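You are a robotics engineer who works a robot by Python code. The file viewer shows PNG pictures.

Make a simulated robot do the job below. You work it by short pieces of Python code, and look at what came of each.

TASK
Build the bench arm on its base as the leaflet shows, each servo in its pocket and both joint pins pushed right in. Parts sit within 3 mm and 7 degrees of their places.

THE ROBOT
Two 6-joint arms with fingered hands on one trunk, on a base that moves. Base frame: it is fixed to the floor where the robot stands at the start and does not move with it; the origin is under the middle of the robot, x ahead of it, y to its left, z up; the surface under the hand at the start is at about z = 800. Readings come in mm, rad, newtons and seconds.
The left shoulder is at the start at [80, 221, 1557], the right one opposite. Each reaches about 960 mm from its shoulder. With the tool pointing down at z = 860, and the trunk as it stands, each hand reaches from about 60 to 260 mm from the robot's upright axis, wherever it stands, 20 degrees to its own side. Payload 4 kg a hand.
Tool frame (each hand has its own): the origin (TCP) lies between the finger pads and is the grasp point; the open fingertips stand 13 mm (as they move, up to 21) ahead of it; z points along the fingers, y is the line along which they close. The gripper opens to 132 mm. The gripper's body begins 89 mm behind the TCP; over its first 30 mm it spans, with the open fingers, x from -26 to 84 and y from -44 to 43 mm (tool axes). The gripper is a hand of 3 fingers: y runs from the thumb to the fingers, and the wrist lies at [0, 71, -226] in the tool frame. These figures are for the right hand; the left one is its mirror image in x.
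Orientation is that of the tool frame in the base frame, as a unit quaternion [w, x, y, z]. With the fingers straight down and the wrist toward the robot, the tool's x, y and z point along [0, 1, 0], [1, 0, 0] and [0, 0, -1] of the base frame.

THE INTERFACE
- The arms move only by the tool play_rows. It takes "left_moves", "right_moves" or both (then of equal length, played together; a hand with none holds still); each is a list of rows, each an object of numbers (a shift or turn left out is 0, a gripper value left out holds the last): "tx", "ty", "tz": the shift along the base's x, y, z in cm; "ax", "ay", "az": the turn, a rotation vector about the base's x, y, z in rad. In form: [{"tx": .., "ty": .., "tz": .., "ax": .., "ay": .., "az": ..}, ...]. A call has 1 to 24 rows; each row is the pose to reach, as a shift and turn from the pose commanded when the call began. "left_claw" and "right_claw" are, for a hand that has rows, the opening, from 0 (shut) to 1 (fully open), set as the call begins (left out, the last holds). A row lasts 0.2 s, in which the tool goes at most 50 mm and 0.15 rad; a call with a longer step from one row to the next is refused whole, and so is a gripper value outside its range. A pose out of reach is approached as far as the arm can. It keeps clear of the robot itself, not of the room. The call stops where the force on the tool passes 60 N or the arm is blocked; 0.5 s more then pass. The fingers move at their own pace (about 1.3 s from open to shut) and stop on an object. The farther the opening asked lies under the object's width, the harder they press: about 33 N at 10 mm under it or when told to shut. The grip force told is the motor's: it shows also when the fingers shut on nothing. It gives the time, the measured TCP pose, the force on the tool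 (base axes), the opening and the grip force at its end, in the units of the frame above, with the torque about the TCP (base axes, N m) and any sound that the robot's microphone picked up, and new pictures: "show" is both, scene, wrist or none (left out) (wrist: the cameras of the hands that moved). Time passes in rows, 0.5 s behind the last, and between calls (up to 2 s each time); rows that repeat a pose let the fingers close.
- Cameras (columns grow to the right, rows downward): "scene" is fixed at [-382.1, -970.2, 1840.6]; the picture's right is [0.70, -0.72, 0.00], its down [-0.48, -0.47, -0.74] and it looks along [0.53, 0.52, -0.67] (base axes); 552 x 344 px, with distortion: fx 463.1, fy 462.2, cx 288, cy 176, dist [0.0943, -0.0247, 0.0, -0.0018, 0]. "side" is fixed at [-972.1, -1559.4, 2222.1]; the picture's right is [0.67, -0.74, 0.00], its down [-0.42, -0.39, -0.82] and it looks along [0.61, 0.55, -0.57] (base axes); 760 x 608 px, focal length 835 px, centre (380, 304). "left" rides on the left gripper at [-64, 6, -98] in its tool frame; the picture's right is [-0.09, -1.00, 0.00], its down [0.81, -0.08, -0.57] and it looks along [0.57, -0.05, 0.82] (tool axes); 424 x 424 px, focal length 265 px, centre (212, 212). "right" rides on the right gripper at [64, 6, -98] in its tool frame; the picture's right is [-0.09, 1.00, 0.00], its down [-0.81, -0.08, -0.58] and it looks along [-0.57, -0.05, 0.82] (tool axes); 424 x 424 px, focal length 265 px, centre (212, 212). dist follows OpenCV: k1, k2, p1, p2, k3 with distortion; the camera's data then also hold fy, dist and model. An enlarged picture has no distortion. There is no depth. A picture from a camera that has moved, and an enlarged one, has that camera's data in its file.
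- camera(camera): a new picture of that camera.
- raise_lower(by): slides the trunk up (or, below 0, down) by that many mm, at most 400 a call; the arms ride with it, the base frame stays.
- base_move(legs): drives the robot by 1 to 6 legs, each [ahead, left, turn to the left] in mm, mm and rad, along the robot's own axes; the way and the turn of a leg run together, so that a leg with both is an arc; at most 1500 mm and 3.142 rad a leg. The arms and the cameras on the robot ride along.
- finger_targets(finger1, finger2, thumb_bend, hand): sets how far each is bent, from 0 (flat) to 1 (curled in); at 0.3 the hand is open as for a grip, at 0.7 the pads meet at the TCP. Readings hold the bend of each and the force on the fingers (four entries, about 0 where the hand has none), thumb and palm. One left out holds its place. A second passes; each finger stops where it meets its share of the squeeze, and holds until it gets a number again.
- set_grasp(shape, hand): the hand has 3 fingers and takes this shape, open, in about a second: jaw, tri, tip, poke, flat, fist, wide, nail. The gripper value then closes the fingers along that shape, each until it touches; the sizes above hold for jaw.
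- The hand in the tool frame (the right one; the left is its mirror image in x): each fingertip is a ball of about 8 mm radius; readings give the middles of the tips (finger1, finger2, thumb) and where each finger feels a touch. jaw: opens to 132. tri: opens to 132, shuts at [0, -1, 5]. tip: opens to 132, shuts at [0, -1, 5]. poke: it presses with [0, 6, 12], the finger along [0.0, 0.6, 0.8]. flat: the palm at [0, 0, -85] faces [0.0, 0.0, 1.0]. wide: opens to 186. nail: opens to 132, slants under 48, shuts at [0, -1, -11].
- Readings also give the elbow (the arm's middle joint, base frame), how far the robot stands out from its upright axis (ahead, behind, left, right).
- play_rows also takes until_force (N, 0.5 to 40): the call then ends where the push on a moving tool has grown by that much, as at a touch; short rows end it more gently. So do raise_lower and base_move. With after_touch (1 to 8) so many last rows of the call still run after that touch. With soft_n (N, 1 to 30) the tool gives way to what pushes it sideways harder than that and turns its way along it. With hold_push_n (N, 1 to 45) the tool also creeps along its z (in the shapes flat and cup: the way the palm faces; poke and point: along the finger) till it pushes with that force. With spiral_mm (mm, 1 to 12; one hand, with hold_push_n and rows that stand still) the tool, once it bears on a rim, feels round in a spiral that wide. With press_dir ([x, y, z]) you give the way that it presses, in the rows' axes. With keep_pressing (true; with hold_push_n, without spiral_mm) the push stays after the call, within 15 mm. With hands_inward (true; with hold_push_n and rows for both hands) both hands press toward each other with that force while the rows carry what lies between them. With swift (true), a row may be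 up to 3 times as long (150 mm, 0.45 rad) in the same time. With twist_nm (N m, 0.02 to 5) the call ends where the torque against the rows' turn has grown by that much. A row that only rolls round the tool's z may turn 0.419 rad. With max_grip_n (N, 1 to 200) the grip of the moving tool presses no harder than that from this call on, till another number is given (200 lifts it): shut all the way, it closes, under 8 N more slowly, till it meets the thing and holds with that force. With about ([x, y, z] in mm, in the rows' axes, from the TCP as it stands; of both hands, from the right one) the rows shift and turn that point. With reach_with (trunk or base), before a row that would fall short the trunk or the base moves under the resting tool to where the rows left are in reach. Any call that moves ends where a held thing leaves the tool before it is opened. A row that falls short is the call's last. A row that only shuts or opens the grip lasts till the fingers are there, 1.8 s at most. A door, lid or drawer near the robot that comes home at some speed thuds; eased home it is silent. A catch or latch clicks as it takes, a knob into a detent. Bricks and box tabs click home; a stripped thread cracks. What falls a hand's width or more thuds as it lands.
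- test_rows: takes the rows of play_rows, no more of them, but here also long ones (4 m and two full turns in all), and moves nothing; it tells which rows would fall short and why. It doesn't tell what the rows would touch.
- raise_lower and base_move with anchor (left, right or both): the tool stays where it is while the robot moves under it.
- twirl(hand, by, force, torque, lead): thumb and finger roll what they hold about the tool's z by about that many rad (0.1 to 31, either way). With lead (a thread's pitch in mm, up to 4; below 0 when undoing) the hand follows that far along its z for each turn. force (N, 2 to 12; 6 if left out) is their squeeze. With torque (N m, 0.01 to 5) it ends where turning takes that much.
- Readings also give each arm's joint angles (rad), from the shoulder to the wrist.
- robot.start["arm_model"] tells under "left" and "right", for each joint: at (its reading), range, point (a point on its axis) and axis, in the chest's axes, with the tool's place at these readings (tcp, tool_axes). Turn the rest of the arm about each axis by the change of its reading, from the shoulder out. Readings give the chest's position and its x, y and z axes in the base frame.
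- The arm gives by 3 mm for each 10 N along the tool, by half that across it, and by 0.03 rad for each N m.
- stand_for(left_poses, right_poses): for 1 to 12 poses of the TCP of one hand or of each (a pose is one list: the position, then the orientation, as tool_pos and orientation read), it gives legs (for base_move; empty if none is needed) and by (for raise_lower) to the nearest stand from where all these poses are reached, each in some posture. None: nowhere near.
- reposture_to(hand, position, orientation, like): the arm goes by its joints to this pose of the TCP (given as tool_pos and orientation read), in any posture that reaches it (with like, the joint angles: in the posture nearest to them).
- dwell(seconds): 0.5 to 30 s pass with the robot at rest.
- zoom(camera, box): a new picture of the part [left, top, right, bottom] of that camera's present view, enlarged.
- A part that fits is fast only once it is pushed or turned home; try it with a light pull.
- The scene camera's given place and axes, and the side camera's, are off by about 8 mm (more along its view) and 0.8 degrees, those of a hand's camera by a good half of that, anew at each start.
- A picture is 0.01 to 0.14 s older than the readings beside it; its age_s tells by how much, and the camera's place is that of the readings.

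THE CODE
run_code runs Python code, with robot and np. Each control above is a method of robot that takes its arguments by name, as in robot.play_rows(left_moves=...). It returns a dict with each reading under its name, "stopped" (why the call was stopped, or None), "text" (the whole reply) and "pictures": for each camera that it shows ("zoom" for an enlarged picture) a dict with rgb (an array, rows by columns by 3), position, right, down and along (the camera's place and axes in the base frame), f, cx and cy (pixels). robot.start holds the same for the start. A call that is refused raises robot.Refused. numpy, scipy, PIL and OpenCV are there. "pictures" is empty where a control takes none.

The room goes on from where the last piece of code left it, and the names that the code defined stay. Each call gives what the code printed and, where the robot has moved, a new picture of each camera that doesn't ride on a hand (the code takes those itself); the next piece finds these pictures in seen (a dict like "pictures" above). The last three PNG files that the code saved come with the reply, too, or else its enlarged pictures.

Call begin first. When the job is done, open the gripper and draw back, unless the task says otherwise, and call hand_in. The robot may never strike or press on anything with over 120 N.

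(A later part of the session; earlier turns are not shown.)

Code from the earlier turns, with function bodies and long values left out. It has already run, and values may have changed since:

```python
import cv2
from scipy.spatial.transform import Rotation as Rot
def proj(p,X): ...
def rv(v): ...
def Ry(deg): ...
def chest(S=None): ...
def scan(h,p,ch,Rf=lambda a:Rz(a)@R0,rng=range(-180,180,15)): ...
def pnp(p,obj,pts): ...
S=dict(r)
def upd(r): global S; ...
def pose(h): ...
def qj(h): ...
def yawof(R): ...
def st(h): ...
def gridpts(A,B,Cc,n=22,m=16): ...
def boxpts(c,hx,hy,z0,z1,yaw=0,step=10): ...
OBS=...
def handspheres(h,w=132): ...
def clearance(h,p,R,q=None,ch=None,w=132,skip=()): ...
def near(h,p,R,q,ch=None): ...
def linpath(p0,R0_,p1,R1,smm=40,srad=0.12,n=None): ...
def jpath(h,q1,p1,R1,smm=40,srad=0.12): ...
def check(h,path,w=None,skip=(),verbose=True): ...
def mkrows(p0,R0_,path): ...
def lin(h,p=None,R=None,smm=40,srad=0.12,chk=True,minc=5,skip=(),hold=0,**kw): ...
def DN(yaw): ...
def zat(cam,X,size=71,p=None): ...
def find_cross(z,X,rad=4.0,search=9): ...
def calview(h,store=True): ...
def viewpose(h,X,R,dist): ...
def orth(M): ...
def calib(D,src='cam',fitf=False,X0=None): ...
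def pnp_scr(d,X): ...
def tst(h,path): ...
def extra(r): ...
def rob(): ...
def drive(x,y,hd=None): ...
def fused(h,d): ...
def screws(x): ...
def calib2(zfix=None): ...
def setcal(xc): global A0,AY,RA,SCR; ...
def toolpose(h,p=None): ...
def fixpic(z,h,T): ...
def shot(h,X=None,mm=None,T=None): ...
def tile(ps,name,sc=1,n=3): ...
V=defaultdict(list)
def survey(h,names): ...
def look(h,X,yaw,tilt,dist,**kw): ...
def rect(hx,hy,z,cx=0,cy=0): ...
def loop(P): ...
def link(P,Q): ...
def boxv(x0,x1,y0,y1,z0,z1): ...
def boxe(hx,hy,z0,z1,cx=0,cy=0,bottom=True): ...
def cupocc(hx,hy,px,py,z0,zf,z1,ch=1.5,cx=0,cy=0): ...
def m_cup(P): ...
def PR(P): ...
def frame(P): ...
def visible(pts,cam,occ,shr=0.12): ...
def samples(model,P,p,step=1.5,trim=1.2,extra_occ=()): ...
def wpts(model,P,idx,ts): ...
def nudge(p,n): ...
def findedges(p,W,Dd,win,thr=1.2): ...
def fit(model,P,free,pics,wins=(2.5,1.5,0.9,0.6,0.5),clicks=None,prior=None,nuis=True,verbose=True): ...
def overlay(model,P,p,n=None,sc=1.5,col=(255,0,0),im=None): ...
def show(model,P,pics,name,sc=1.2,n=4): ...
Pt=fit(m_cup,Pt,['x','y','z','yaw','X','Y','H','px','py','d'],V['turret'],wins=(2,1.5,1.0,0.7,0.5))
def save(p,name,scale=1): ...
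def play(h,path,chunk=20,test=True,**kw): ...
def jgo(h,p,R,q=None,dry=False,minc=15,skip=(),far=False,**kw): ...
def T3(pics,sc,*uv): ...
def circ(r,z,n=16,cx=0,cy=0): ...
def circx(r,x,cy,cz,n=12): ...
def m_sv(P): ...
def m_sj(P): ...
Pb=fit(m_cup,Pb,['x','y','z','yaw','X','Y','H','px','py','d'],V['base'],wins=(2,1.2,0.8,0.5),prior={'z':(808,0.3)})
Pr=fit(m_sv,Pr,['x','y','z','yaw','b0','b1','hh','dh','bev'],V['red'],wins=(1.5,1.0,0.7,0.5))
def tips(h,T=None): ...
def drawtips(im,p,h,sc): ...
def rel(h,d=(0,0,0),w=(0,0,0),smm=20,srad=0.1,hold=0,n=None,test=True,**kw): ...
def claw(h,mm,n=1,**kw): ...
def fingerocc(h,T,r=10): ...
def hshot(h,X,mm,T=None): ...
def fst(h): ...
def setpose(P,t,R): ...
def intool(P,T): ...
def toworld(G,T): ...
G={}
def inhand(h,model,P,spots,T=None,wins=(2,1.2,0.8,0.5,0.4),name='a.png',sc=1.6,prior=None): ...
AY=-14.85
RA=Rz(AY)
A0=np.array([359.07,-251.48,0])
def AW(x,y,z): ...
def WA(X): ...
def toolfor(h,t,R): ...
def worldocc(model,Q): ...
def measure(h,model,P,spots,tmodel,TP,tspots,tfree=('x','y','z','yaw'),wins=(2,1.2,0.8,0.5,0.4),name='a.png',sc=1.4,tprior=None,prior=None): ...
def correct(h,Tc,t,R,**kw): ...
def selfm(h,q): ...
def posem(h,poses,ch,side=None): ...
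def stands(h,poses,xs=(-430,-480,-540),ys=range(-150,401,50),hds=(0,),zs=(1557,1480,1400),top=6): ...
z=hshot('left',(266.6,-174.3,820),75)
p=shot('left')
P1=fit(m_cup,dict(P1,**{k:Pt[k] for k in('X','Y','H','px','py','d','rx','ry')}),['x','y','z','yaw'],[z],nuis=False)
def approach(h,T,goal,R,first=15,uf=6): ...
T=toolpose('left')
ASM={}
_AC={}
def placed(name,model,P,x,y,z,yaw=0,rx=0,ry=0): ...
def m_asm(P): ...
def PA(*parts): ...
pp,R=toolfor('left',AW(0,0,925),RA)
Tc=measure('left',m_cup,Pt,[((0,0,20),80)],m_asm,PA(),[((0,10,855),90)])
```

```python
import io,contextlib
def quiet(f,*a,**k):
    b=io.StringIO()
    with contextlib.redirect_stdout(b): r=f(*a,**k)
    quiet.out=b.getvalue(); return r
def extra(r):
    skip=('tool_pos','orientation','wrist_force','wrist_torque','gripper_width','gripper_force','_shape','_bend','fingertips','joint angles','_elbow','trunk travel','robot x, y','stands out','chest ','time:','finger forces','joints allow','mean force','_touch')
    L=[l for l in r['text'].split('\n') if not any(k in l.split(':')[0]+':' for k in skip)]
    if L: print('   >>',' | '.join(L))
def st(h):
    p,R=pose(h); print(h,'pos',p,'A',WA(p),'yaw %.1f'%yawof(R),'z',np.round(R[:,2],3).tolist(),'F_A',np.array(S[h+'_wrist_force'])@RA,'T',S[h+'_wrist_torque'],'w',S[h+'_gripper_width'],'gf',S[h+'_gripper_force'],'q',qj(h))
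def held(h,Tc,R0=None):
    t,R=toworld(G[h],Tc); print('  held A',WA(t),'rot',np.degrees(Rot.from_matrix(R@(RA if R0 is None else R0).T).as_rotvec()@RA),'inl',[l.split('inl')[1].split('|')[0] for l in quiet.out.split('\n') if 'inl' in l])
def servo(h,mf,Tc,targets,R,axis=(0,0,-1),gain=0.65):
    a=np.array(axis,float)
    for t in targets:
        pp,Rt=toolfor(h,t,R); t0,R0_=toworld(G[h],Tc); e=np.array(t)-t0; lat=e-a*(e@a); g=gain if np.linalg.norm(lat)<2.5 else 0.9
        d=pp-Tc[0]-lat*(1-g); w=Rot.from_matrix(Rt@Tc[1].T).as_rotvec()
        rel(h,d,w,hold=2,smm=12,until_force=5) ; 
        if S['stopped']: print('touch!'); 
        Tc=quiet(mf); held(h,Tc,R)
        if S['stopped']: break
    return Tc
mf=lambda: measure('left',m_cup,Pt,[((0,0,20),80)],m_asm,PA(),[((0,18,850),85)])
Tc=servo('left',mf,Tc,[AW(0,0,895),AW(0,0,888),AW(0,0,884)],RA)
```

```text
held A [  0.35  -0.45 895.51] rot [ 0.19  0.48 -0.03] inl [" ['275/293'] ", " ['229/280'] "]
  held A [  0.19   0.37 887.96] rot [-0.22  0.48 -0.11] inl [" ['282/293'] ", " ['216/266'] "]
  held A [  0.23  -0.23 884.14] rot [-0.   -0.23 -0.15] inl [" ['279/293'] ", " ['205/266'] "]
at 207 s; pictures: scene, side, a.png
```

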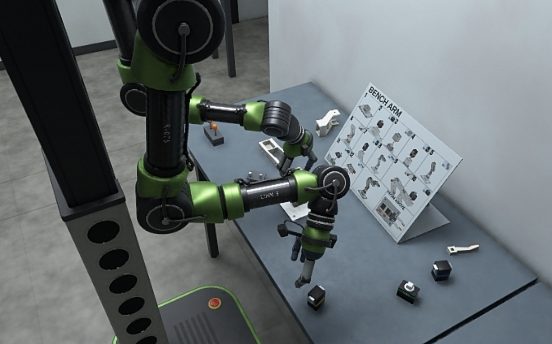

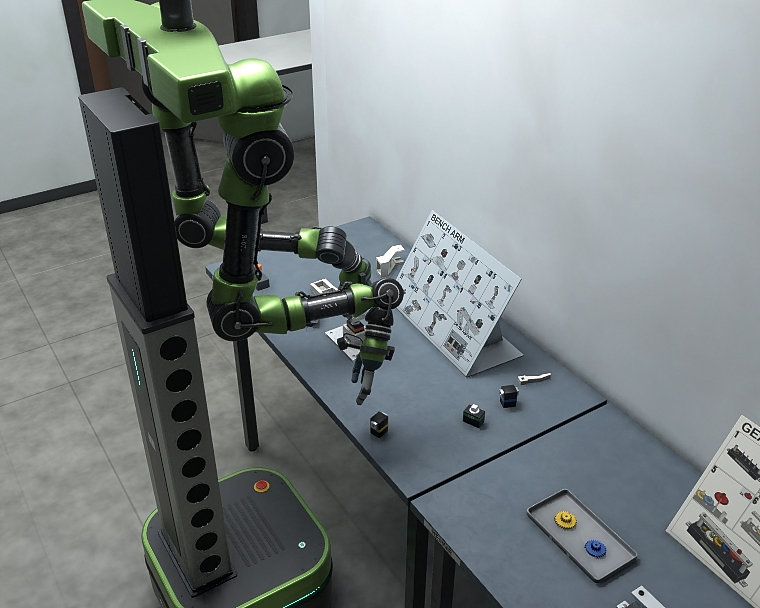

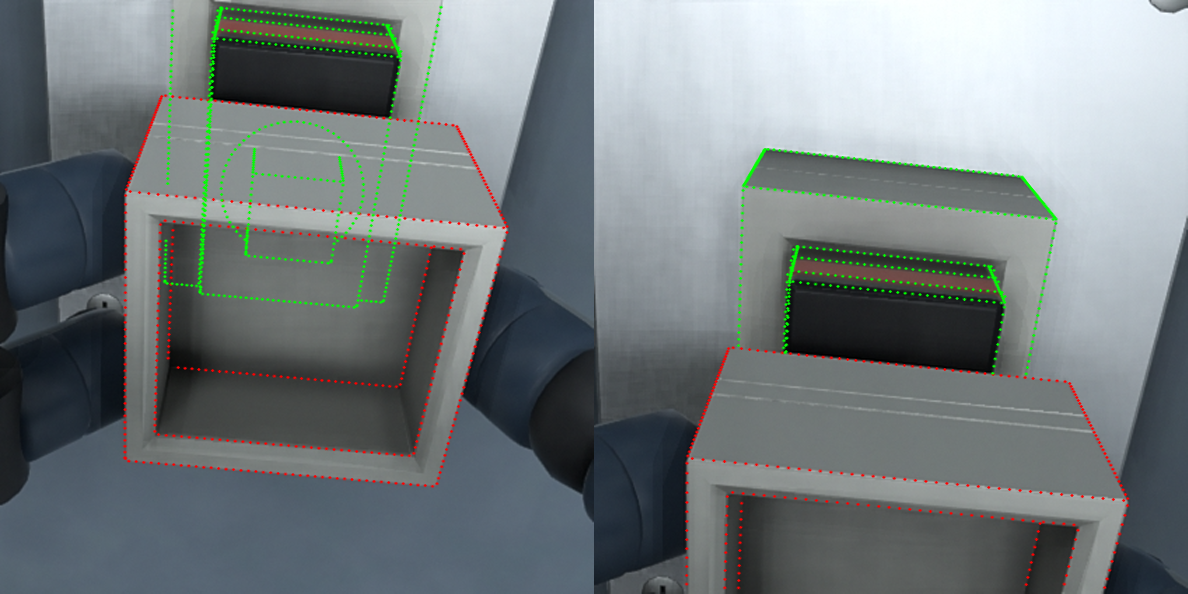

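```python
rel('left',[0,0,-15],smm=2,until_force=6); st('left'); Tc=quiet(mf); held('left',Tc)
zz=WA(toworld(G['left'],Tc)[0])[2]
if zz<872:
    rel('left',[0,0,-8],smm=1,until_force=12); st('left'); Tc=quiet(mf); held('left',Tc)
```

```text
left pos [ 359.7 -253.7  894.2] A [  1.18  -1.98 894.2 ] yaw 165.0 z [-0.008, 0.001, -1.0] F_A [-0.79 -0.52  1.9 ] T [0.0, 0.06, 0.0] w 38.3 gf 22.1 q [-0.67 -0.07  0.    1.58 -0.49 -0.99 -2.31]
  held A [  0.12   0.2  869.28] rot [-0.01 -0.06 -0.01] inl [" ['276/293'] ", " ['200/240'] "]
   >> heard: snap | stopped in row 8 (left hand): the force on the tool changed by as much as was asked; the commanded pose now lies on the row's line, as far along as the tool got
STOPPED stopped in row 8 (left hand): the force on the tool changed by as much as was asked; the commanded pose now lies on the row's line, as far along as the tool got
left pos [ 359.3 -253.9  894.1] A [  0.84  -2.28 894.1 ] yaw 165.0 z [-0.008, 0.001, -1.0] F_A [-1.13  0.74  2.9 ] T [0.0, 0.0, 0.01] w 38.2 gf 22.4 q [-0.67 -0.07  0.    1.58 -0.49 -0.99 -2.31]
  held A [ -0.09  -0.01 869.38] rot [-0.01  0.13 -0.04] inl [" ['276/293'] ", " ['202/244'] "]
at 211 s; pictures: scene, side, a.png
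```

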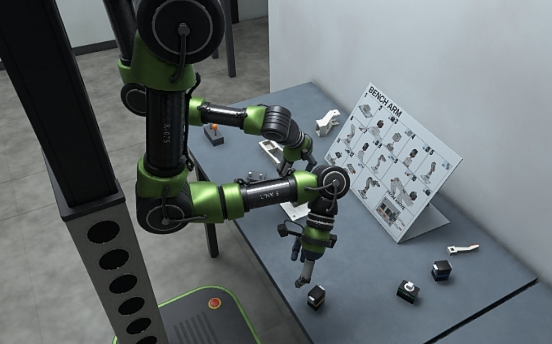

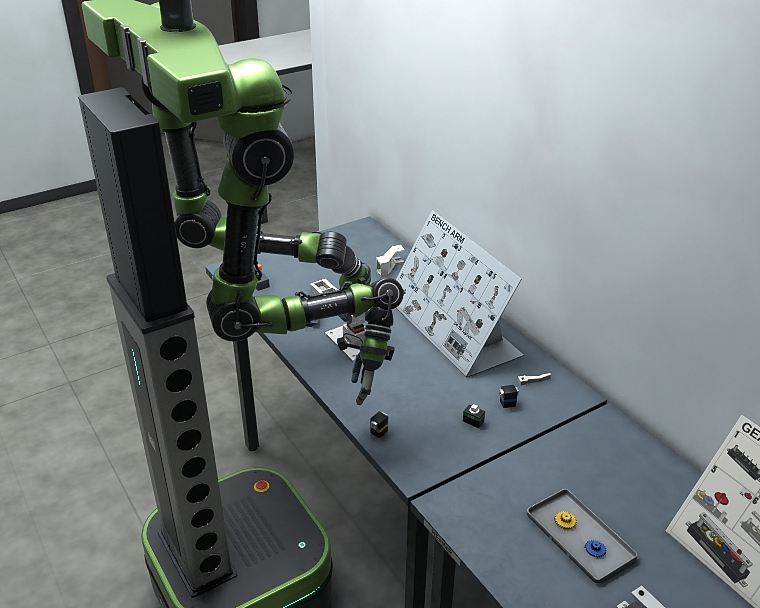

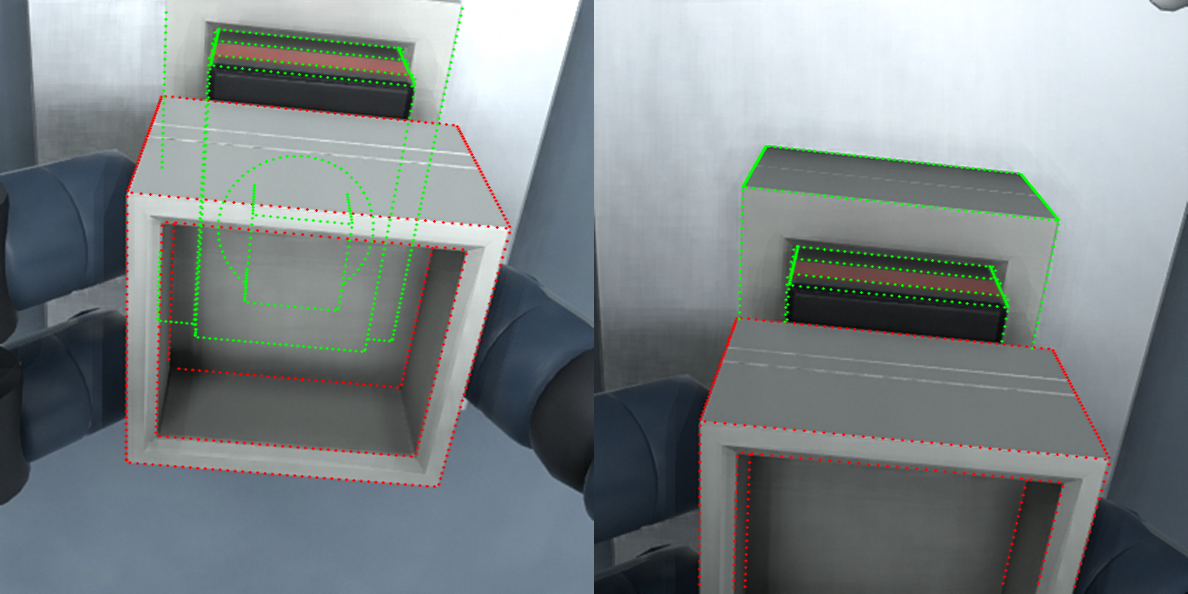

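```python
claw('left',66); rel('left',[0,0,80],smm=20)
placed('turret',m_cup,Pt,0,0,869.2)
OBS['asm']=np.vstack([boxpts(A0,23,31,800,866,AY),boxpts(A0,21,19,866,904,AY)])
jgo('left',(420,40,1000),DN(-135))
vy=V['yellow']; a=T3(vy,1.2,(177,205),(666,311))[0]; b=T3(vy,1.2,(373,181),(779,166))[0]; c=T3(vy,1.2,(398,401),(956,296))[0]; d=T3(vy,1.2,(205,421),(837,433))[0]; print(a,b,c,d)
SJ=dict(X=34,Y=30,H=50,s=16,za=38,t=6,r=3.25,b0=20,b1=28,bev=0.3,rx=0,ry=0)
m=(a+b+c+d)/4; Py=dict(SJ,x=m[0],y=m[1],z=799.5,yaw=np.degrees(np.arctan2(*(c-b+d-a)[1::-1])))
Py=fit(m_sj,Py,['x','y','z','yaw'],vy); show(m_sj,Py,vy,'a.png',1)
tp=np.array([Py['x'],Py['y'],842])
for h,yp,yq,tl in(('right',90,75.15,0),('right',90,75.15,-10),('right',-90,-104.85,0)):
    print(yp,tl,end=' '); stands(h,[(tp,DN(yp+Py['yaw'])@Ry(tl)),(tp+[0,0,120],DN(yp+Py['yaw'])@Ry(tl)),(AW(0,0,985),DN(yq)@Ry(tl)),(AW(0,0,928),DN(yq)@Ry(tl))])
    print(posem(h,[(tp,DN(yp+Py['yaw'])@Ry(tl))],chest()))
```

```text
path n 10 margin 0.54 jump 0.08 qend [ 0.07 -0.22  0.    2.03 -0.57 -1.39 -2.18] {'table': 163, 'leaf': 189, 'asm': 60, 'pins': 146, 'upper': 212, 'wall': 313, 'green': 445, 'blue': 467, 'yellow': 366, 'fore': 140, 'palm': 134}
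[ 119.84 -561.61  848.39] [ 118.01 -532.25  850.6 ] [ 151.12 -530.65  850.29] [ 152.67 -559.8   849.59]
x=135.93±0.39 y=-546.37±0.39 z=798.52±0.43 yaw=2.90±0.12 | inl ['192/297', '258/327'] | nuis max 0.8
90 0 right [(0.33, -540, 300, 0, 1557), (0.27, -540, 250, 0, 1557), (0.23, -480, 250, 0, 1557), (0.23, -540, 350, 0, 1557), (0.21, -540, 350, 0, 1480), (0.21, -540, 200, 0, 1557)] | now -0.11
(np.float64(0.22611946123657556), [array([ 0.25, -0.44,  0.  ,  1.72, -0.71, -0.99, -1.82])])
90 -10 right [(0.35, -540, 250, 0, 1557), (0.31, -540, 200, 0, 1557), (0.27, -480, 200, 0, 1557), (0.26, -540, 300, 0, 1557), (0.25, -540, 150, 0, 1557), (0.24, -540, 300, 0, 1480)] | now -0.29
(np.float64(-0.08390671632886426), [array([ 0.38, -0.51,  0.  ,  1.75, -0.65, -0.75, -1.83])])
-90 0 right [(0.07, -430, -150, 0, 1557), (0.07, -480, -150, 0, 1557), (0.07, -540, -150, 0, 1557), (-0.02, -540, -100, 0, 1557), (-0.04, -480, -100, 0, 1557), (-0.05, -430, -100, 0, 1557)] | now -0.24
(np.float64(0.0797183263949448), [array([ 0.67, -0.18,  0.  ,  1.53,  0.39, -1.93,  0.61])])
at 217 s; pictures: scene, side, a.png
```

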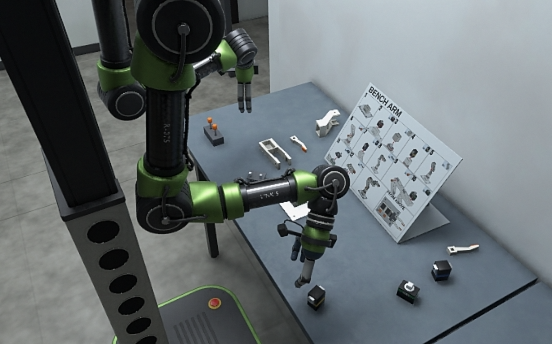

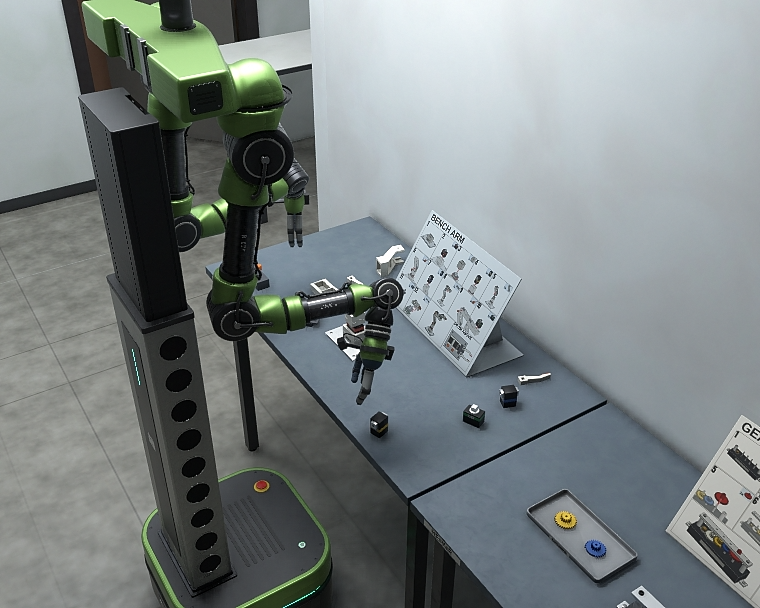

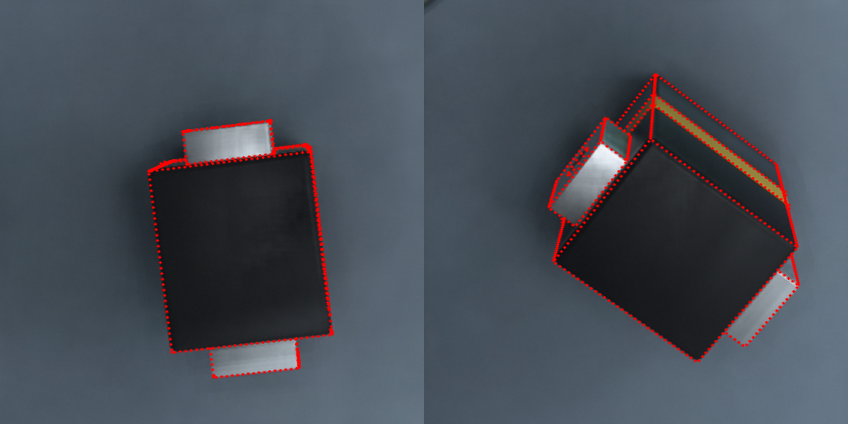

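```python
jgo('right',(230,-520,1000),DN(95))
def driveA(xa,ya,hd=0): o=AW(xa,ya,0); drive(o[0],o[1],AY+hd); print('A',WA(np.r_[rob()[0],0]))
driveA(-540,260); st('right'); st('left')
jgo('right',(150,-480,980),DN(Py['yaw']+90),right_claw=0.42)
jgo('right',(Py['x'],Py['y'],930),DN(Py['yaw']+90)); 
lin('right',(Py['x'],Py['y'],880),skip=('yellow',),smm=20,hold=2)
z=hshot('right',(Py['x'],Py['y'],830),85); P1=fit(m_sj,Py,['x','y','z','yaw'],[z],nuis=False); print(z['T'][0])
p=shot('right'); tile([overlay(m_sj,P1,z,None,1.5),drawtips(overlay(m_sj,P1,p,None,1.5),p,'right',1.5)],'a.png')
```

```text
path n 9 margin 0.09 jump 0.05 qend [-0.   -0.3   0.    2.09 -0.65 -1.52 -1.98] {'table': 129, 'leaf': 269, 'asm': 247, 'pins': 630, 'upper': 580, 'wall': 408, 'green': 189, 'blue': 268, 'yellow': 81, 'fore': 439, 'palm': 385}
robot (array([-93.93, 135.9 ]), np.float64(-15.093810331231346)) [-90.8, 143.8, -0.267] None
A [-537.15  258.35    0.  ]
right pos [ 191.7 -237.3  998.1] A [-165.41  -29.19  998.1 ] yaw 95.2 z [-0.0, 0.004, -1.0] F_A [-0.17 -0.15  0.5 ] T [0.01, 0.01, 0.02] w 54.6 gf 0.0 q [ 0.   -0.31  0.    2.1  -0.65 -1.52 -1.98]
left pos [381.  325.1 999.2] A [-126.57  562.94  999.2 ] yaw -135.2 z [-0.0, 0.004, -1.0] F_A [0.36 0.61 0.  ] T [0.02, -0.04, -0.04] w 64.3 gf 0.1 q [ 0.07 -0.23  0.    2.04 -0.57 -1.4  -2.19]
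path n 7 margin 0.48 jump 0.12 qend [ 0.69  0.    0.    1.75 -0.39 -1.16 -2.53] {'table': 165, 'leaf': 327, 'asm': 139, 'pins': 406, 'upper': 471, 'wall': 481, 'green': 243, 'blue': 339, 'yellow': 118, 'fore': 285, 'palm': 202}
path n 3 margin 0.42 jump 0.14 qend [ 0.81  0.14  0.    1.43 -0.35 -0.95 -2.58] {'table': 117, 'leaf': 317, 'asm': 266, 'pins': 503, 'upper': 621, 'wall': 492, 'green': 194, 'blue': 302, 'yellow': 68, 'fore': 455, 'palm': 381}
x=136.60±0.09 y=-546.85±0.04 z=799.01±0.23 yaw=2.71±0.15 | inl ['200/263'] | nuis max 0.0
[ 137.07 -546.26  880.07]
at 226 s; pictures: scene, side, a.png
```

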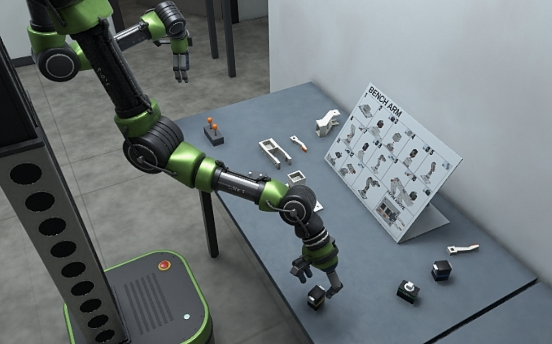

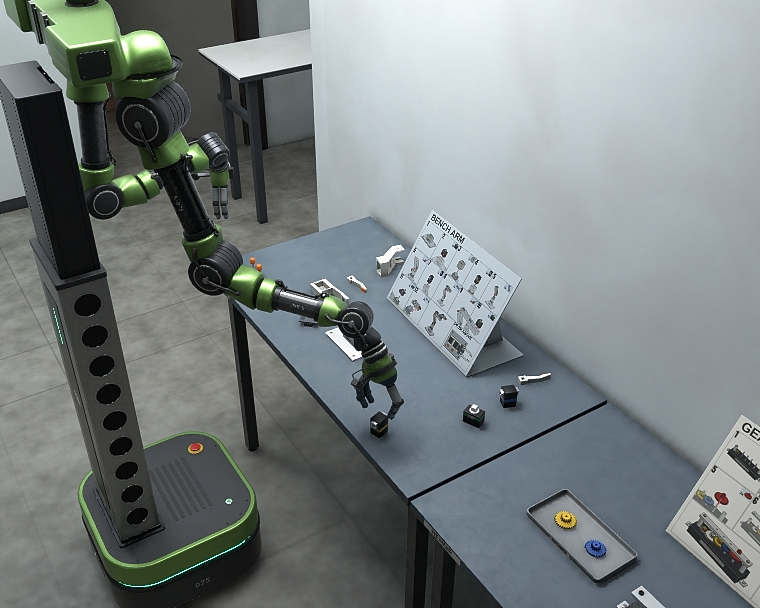

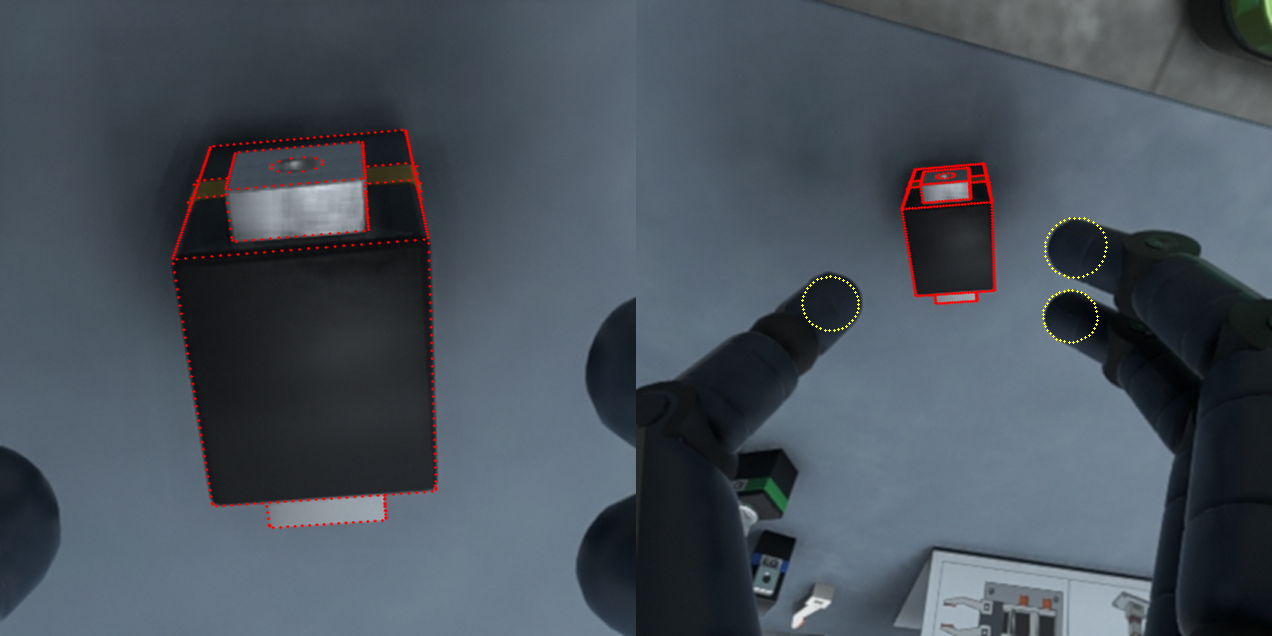

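```python
approach('right',z['T'],[P1['x'],P1['y'],P1['z']+38],DN(P1['yaw']+90),first=10)
claw('right',0,max_grip_n=22); claw('right',0,3); fst('right')
T=toolpose('right'); G['right']=intool(P1,T); inhand('right',m_sj,Py,[((0,0,30),85)],T=T,wins=(3,2,1.2,0.8,0.5,0.4),name='b.png')
rel('right',[0,0,20],smm=7); rel('right',[0,0,120],smm=25); fst('right'); OBS.pop('yellow')
pp,R=toolfor('right',AW(0,0,945),RA); jgo('right',pp,R); upd(robot.dwell(seconds=0.5)); st('right')
mf=lambda: measure('right',m_sj,Py,[((0,0,30),85)],m_asm,PA(),[((-5,0,885),95)])
Tc=mf()
```

```text
approach [ -0.47  -0.59 -43.06] [ 0.21 -0.34 -0.19]
right pos [ 135.8 -546.5  835.5] A [-140.2  -342.39  835.5 ] yaw 92.9 z [0.002, 0.004, -1.0] F_A [ 0.06 -0.61  0.4 ] T [-0.02, 0.04, 0.01] w 54.7 gf 0.1 q [ 0.82  0.21  0.    1.07 -0.44 -0.68 -2.44]
  fingers [11.0, 11.0, 0.1, 0.1, 21.9, 0.1] [[12.0, 21.2, 5.0], [-11.8, 21.1, 5.0], [-0.5, -20.1, 2.4]] w 26.1 gf 21.9 F [-0.9, -0.5, -0.3]
x=1.81±0.23 y=4.74±0.26 z=-3.83±0.39 yaw=5.37±0.62 rx=7.70±0.38 ry=0.59±0.25 | inl ['73/286'] | nuis max 0.0
  in tool [-1.87  2.67 40.38] axes [[-0.996, 0.09, -0.024], [0.092, 0.987, -0.129], [0.012, -0.131, -0.991]]
  fingers [11.3, 11.2, 0.1, 0.0, 22.3, 0.0] [[12.0, 21.2, 5.0], [-11.8, 21.1, 5.0], [-0.5, -20.1, 2.4]] w 26.1 gf 21.6 F [0.5, 0.8, -0.4]
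path n 11 margin 0.22 jump 0.13 qend [-0.13  0.22  0.    1.46 -0.84 -1.79 -1.48] {'table': 155, 'leaf': 228, 'asm': 60, 'pins': 346, 'upper': 316, 'wall': 334, 'green': 212, 'blue': 297, 'fore': 189, 'palm': 161}
right pos [ 356.6 -248.2  986. ] A [ -3.23   2.54 986.  ] yaw 69.8 z [-0.023, -0.132, -0.991] F_A [-0.27  0.24  0.  ] T [-0.02, -0.02, -0.01] w 26.1 gf 22.0 q [-0.14  0.21  0.    1.48 -0.84 -1.8  -1.49]
x=-0.29±0.17 y=-0.80±0.25 z=0.43±0.40 yaw=-1.33±0.42 rx=0.29±0.31 ry=0.09±0.16 | inl ['86/294'] | nuis max 0.0
  in tool [-1.66  1.8  40.05] axes [[-0.997, 0.066, -0.026], [0.069, 0.989, -0.134], [0.017, -0.136, -0.991]]
x=0.91±0.05 y=0.03±0.03 z=-0.28±0.24 yaw=0.08±0.08 | inl ['410/515'] | nuis max 0.0
  held in A: [ -1.34  -0.76 946.15] rot(deg, A axes) [ 0.16  0.09 -1.53]
at 237 s; pictures: scene, side, b.png, a.png
```

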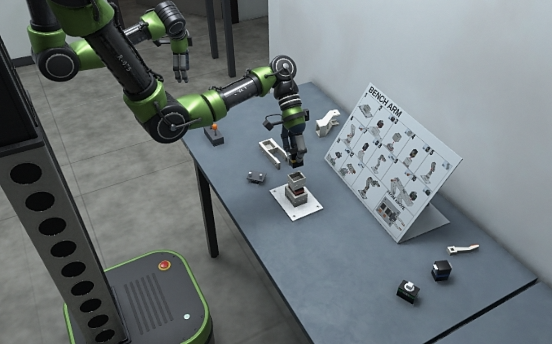

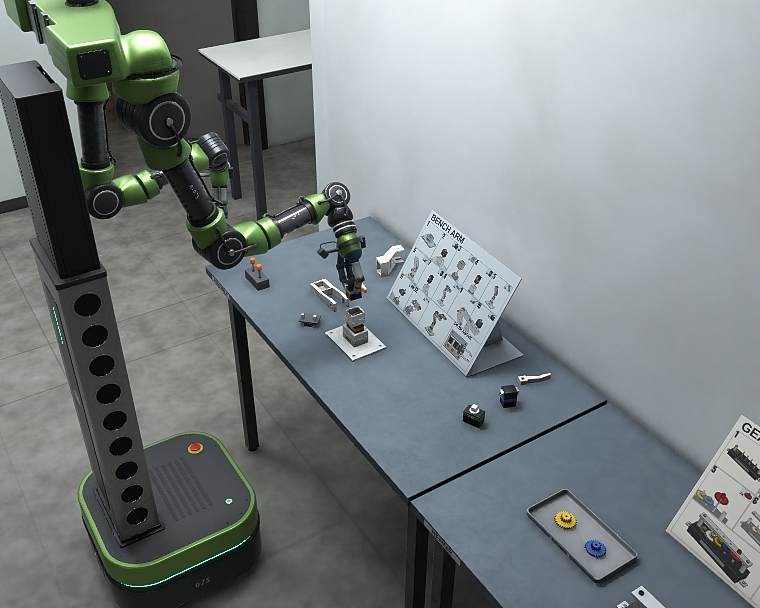

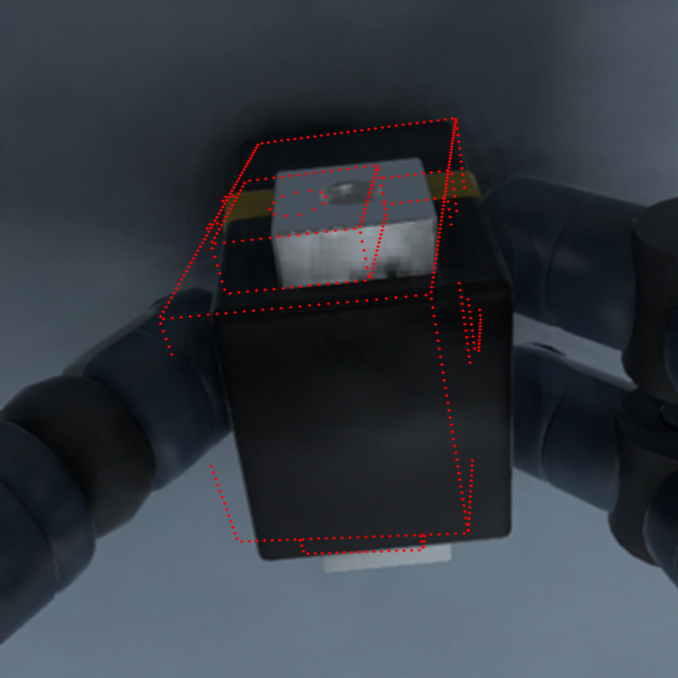

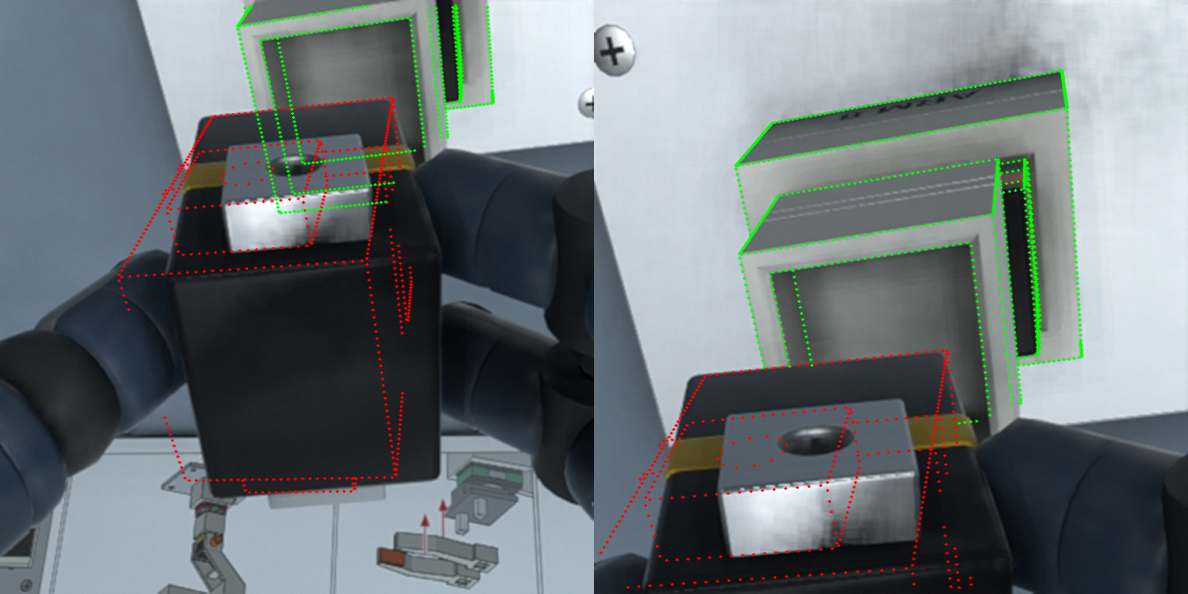

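```python
def gradimg(p,s):
    key='gr%.1f'%s
    if key not in p:
        g=cv2.GaussianBlur(np.sqrt(np.asarray(p['rgb'],np.float32)+4)*16,(0,0),0.8)
        gx=cv2.Sobel(g,cv2.CV_32F,1,0)/8; gy=cv2.Sobel(g,cv2.CV_32F,0,1)/8
        J_=np.stack([(gx*gx).mean(2),(gx*gy).mean(2),(gy*gy).mean(2)],-1); m=np.sqrt(J_[...,0]+J_[...,2])+1e-6
        J_=J_/(m*m)[...,None]*(np.minimum(m,3.5)/3.5)[...,None]**1.5
        p[key]=cv2.GaussianBlur(J_,(0,0),s)
    return p[key]
def search(model,P,pics,sig,n=1500,rounds=(4,2.5,1.5),seed=0,pivot=(0,0,0)):
    rng=np.random.default_rng(seed); keys=['x','y','z','yaw','rx','ry']; P=dict(P); [P.setdefault(k,0) for k in keys]
    sg=np.array([sig.get(k,0) for k in keys],float); EE=np.array(model(P)[0]); t0,R0_=frame(P); c=np.array(pivot,float); D=[]
    for p in pics:
        idx,ts=samples(model,P,p,step=2); d=EE[idx,1]-EE[idx,0]; D.append((p,EE[idx,0]+d*ts[:,None],d/np.linalg.norm(d,axis=1)[:,None]))
    def tf(x): R=R0_@rv(np.radians(x[[4,5,3]])); return t0+R0_@(c+x[:3])-R@c,R
    def sc(x,s):
        t,R=tf(x); tot=0
        for p,X,d in D:
            W=X@R.T+t; uv=proj(p,W); tg=proj(p,W+d@R.T*.5)-uv; tg/=np.linalg.norm(tg,axis=1)[:,None]+1e-9; Gi=gradimg(p,s); h,w=Gi.shape[:2]
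            v=Gi[np.clip(uv[:,1].astype(int),0,h-1),np.clip(uv[:,0].astype(int),0,w-1)]
            a=tg[:,1]**2*v[:,0]-2*tg[:,0]*tg[:,1]*v[:,1]+tg[:,0]**2*v[:,2]; tot+=(2*a-v[:,0]-v[:,2]).sum()
        return tot
    pop=np.vstack([np.zeros(6),rng.normal(size=(n,6))*sg])
    for r,s in enumerate(rounds):
        v=np.array([sc(x,s) for x in pop]); top=pop[np.argsort(-v)[:20]]
        if r<len(rounds)-1: pop=np.vstack([top,np.repeat(top,n//30,0)+rng.normal(size=(20*(n//30),6))*sg*0.3/(r+1)])
    t,R=tf(top[0]); Q=dict(P)
    if 'F' in P: t,R=P['F'][1].T@(t-P['F'][0]),P['F'][1].T@R
    a=Rot.from_matrix(R).as_euler('ZXY',degrees=True); Q.update(x=t[0],y=t[1],z=t[2],yaw=a[0],rx=a[1],ry=a[2]); return Q
def inhand(h,model,P,spots,T=None,wins=(1.0,0.7,0.5,0.4),name='a.png',sc=1.6,prior=None,sig=None,occ=()):
    T=T or toolpose(h); t,R=toworld(G[h],T); Q=dict(P,x=0,y=0,z=0,yaw=0,rx=0,ry=0,F=(t,R))
    zs=[hshot(h,t+R@np.array(c,float),mm,T) for c,mm in spots]
    for z in zs: z['occ']=z['occ']+list(occ)
    s=sig or 0.5; Q=search(model,Q,zs,dict(x=s,y=s,z=s,yaw=s*.6,rx=s*1.6,ry=s*1.6),n=1500 if sig else 400,pivot=G[h][1].T@(np.array([0,0,5])-G[h][0]))
    Q=fit(model,Q,['x','y','z','yaw','rx','ry'],zs,nuis=False,wins=wins,prior=prior); G[h]=intool(Q,T)
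    if name: tile([overlay(model,Q,z,None,sc) for z in zs],name)
    print('  in tool',G[h][0],'axes',G[h][1].round(3).tolist()); return Q,zs
def measure(h,model,P,spots,tmodel,TP,tspots,tfree=('x','y','z','yaw'),wins=(1.0,0.7,0.5,0.4),name='a.png',sc=1.4,tprior=None,prior=None,sig=None):
    T=toolpose(h); tt,tR=frame(TP); U=dict(TP,x=0,y=0,z=0,yaw=0,rx=0,ry=0,F=(tt,tR))
    Q,zs=inhand(h,model,P,spots,T=T,wins=wins,name=None,prior=prior,sig=sig,occ=worldocc(tmodel,U))
    ts=[hshot(h,tt+tR@np.array(c,float),mm,T) for c,mm in tspots]
    for z in ts: z['occ']=z['occ']+worldocc(model,Q)
    U=search(tmodel,U,ts,dict(x=1,y=1,z=1),n=300)
    pr={'x':(0,1.0),'y':(0,1.0),'z':(0,1.0),'yaw':(0,0.2)}; pr={k:v for k,v in pr.items() if k in tfree}; pr.update(tprior or {})
    U=fit(tmodel,U,list(tfree),ts,nuis=False,wins=wins,prior=pr)
    ut,uR=frame(U); Rc=tR@uR.T; c0=ut+uR@np.array(tspots[0][0],float); c1=tt+tR@np.array(tspots[0][0],float)
    Tc=(Rc@(T[0]-c0)+c1,Rc@T[1]); t,R=toworld(G[h],Tc)
    print('  held in A:',WA(t),'rot(deg, A axes)',np.degrees(Rot.from_matrix(RA.T@R).as_rotvec()))
    for z in zs: z['occ']=z['occ'][:6]+worldocc(model,Q)*0
    if name: tile([overlay(model,Q,z,None,sc) for z in zs]+[overlay(tmodel,U,z,None,sc,(0,255,0),overlay(model,Q,dict(z,occ=z['occ'][:6]),None,sc)) for z in ts],name)
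    return Tc
G['right']=(np.array([0,0,37.]),np.diag([-1,1,-1.]))
inhand('right',m_sj,Py,[((0,0,30),85)],sig=1.5);
```

```text
x=0.33±0.10 y=-0.33±0.14 z=1.36±0.16 yaw=-0.16±0.19 rx=-2.24±0.18 ry=0.15±0.11 | inl ['224/232'] | nuis max 0.0
  in tool [-0.33 -0.33 35.64] axes [[-1.0, -0.003, -0.003], [-0.003, 0.999, 0.039], [0.003, 0.039, -0.999]]
at 237 s; pictures: a.png
```

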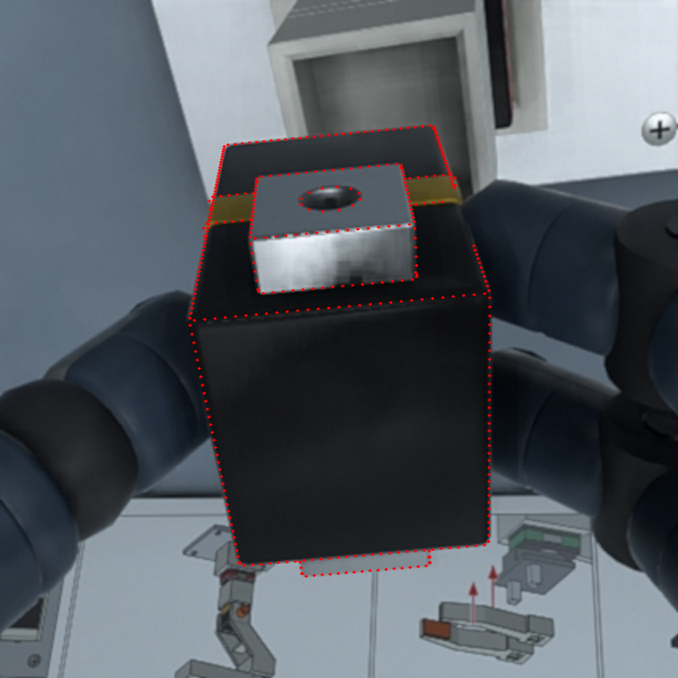

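```python
import re
def okfit(th=0.55):
    r=[(int(a),int(b)) for a,b in re.findall(r"'(\d+)/(\d+)'",quiet.out)]
    return all(a>=th*b for a,b in r if b>30)
def servo(h,mf,Tc,targets,R,axis=(0,0,-1),gain=0.65):
    a=np.array(axis,float)
    for t in targets:
        pp,Rt=toolfor(h,t,R); t0,R0_=toworld(G[h],Tc); e=np.array(t)-t0; lat=e-a*(e@a); g=gain if np.linalg.norm(lat)<2.5 else 0.9
        d=pp-Tc[0]-lat*(1-g); w=Rot.from_matrix(Rt@Tc[1].T).as_rotvec()
        rel(h,d,w,hold=2,smm=12,until_force=5)
        stop=S['stopped']
        Tc=quiet(mf); held(h,Tc,R)
        if stop: print('touch!'); break
        if not okfit(): print('POOR FIT'); break
    return Tc
mf=lambda: measure('right',m_sj,Py,[((0,0,30),85)],m_asm,PA(),[((-12,0,880),95)])
Tc=quiet(mf); held('right',Tc); assert okfit()
Tc=servo('right',mf,Tc,[AW(0,0,925),AW(0,0,912),AW(0,0,907)],RA); st('right')
```

```text
held A [ -2.95  -2.22 950.85] rot [-9.95 -0.78 -5.64] inl [" ['220/232'] ", " ['408/514'] "]
  held A [  0.05  -0.96 924.14] rot [ 2.54  0.05 -0.08] inl [" ['209/238'] ", " ['344/372'] "]
  held A [ -0.75   0.31 911.94] rot [-0.3   0.16  0.04] inl [" ['220/237'] ", " ['308/360'] "]
  held A [  0.13   0.22 907.12] rot [ 0.82 -0.06  0.15] inl [" ['216/242'] ", " ['347/400'] "]
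right pos [ 359.5 -252.9  942.2] A [  0.78  -1.26 942.2 ] yaw 75.3 z [0.006, 0.003, -1.0] F_A [-0.47 -0.95 -0.6 ] T [0.0, 0.0, -0.03] w 26.3 gf 22.0 q [-0.07  0.2   0.    1.41 -0.69 -1.62 -1.54]
at 241 s; pictures: scene, side, a.png
```

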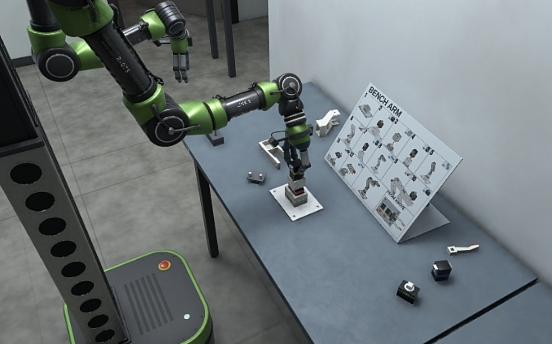

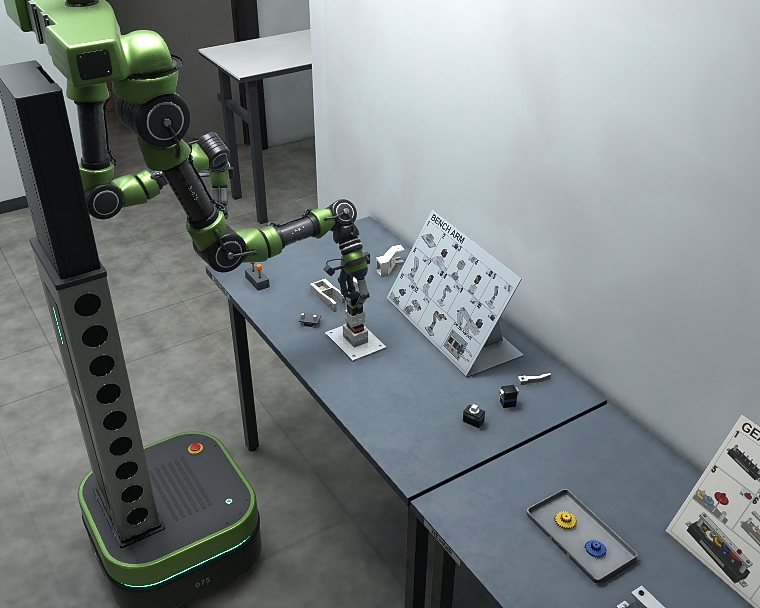

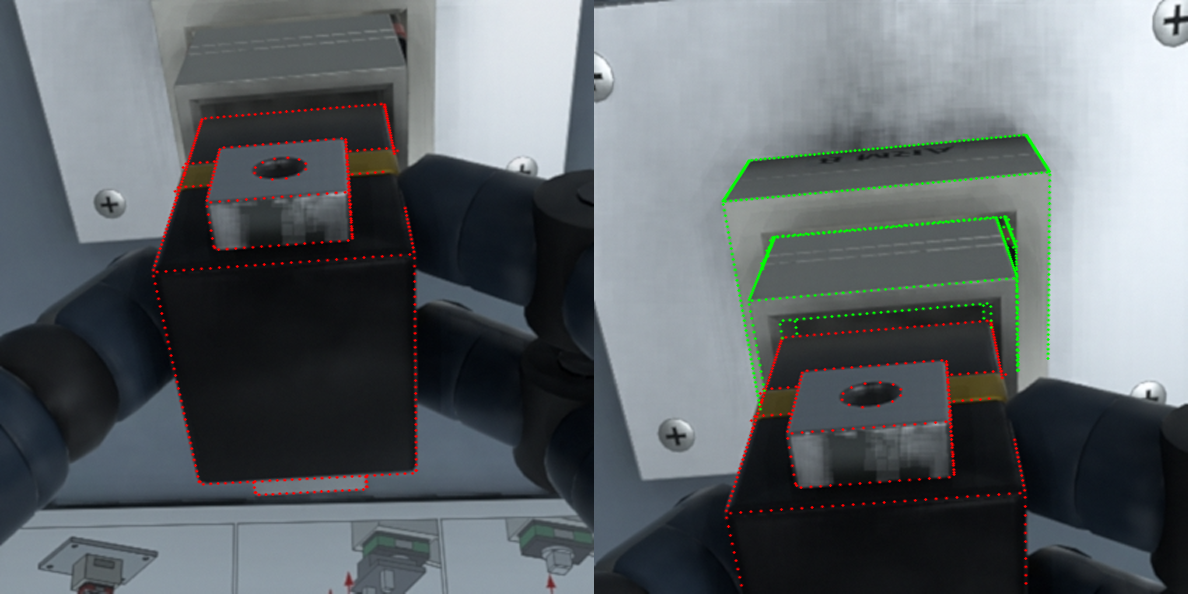

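```python
def insert(h,mf,Tc,zhome,R=None,uf=6,push=12):
    z0=toworld(G[h],Tc)[0][2]
    rel(h,[0,0,zhome-z0],smm=2,until_force=uf); st(h); Tc=quiet(mf); held(h,Tc,R)
    if toworld(G[h],Tc)[0][2]<zhome+2.5:
        rel(h,[0,0,-9],smm=1,until_force=push); st(h); Tc=quiet(mf); held(h,Tc,R)
    return Tc
Tc=insert('right',mf,Tc,886.2)
```

```text
right pos [ 360.5 -254.5  920.3] A [  2.16  -2.55 920.3 ] yaw 75.3 z [0.006, 0.003, -1.0] F_A [-0.46  1.33  1.3 ] T [0.01, 0.02, 0.02] w 26.3 gf 22.5 q [-0.06  0.2   0.    1.33 -0.69 -1.57 -1.5 ]
  held A [  0.22   0.16 885.73] rot [ 0.78  0.07 -0.03] inl [" ['192/208'] ", " ['296/337'] "]
   >> heard: snap | stopped in row 8 (right hand): the force on the tool changed by as much as was asked; the commanded pose now lies on the row's line, as far along as the tool got
STOPPED stopped in row 8 (right hand): the force on the tool changed by as much as was asked; the commanded pose now lies on the row's line, as far along as the tool got
right pos [ 360.6 -254.5  919.9] A [  2.25  -2.53 919.9 ] yaw 75.2 z [0.006, 0.003, -1.0] F_A [-2.24  0.65  3.7 ] T [0.03, 0.0, 0.04] w 26.7 gf 21.5 q [-0.06  0.21  0.    1.33 -0.69 -1.57 -1.5 ]
  held A [  0.19   0.24 885.64] rot [0.48 0.16 0.03] inl [" ['191/209'] ", " ['285/335'] "]
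at 246 s; pictures: scene, side, a.png
```

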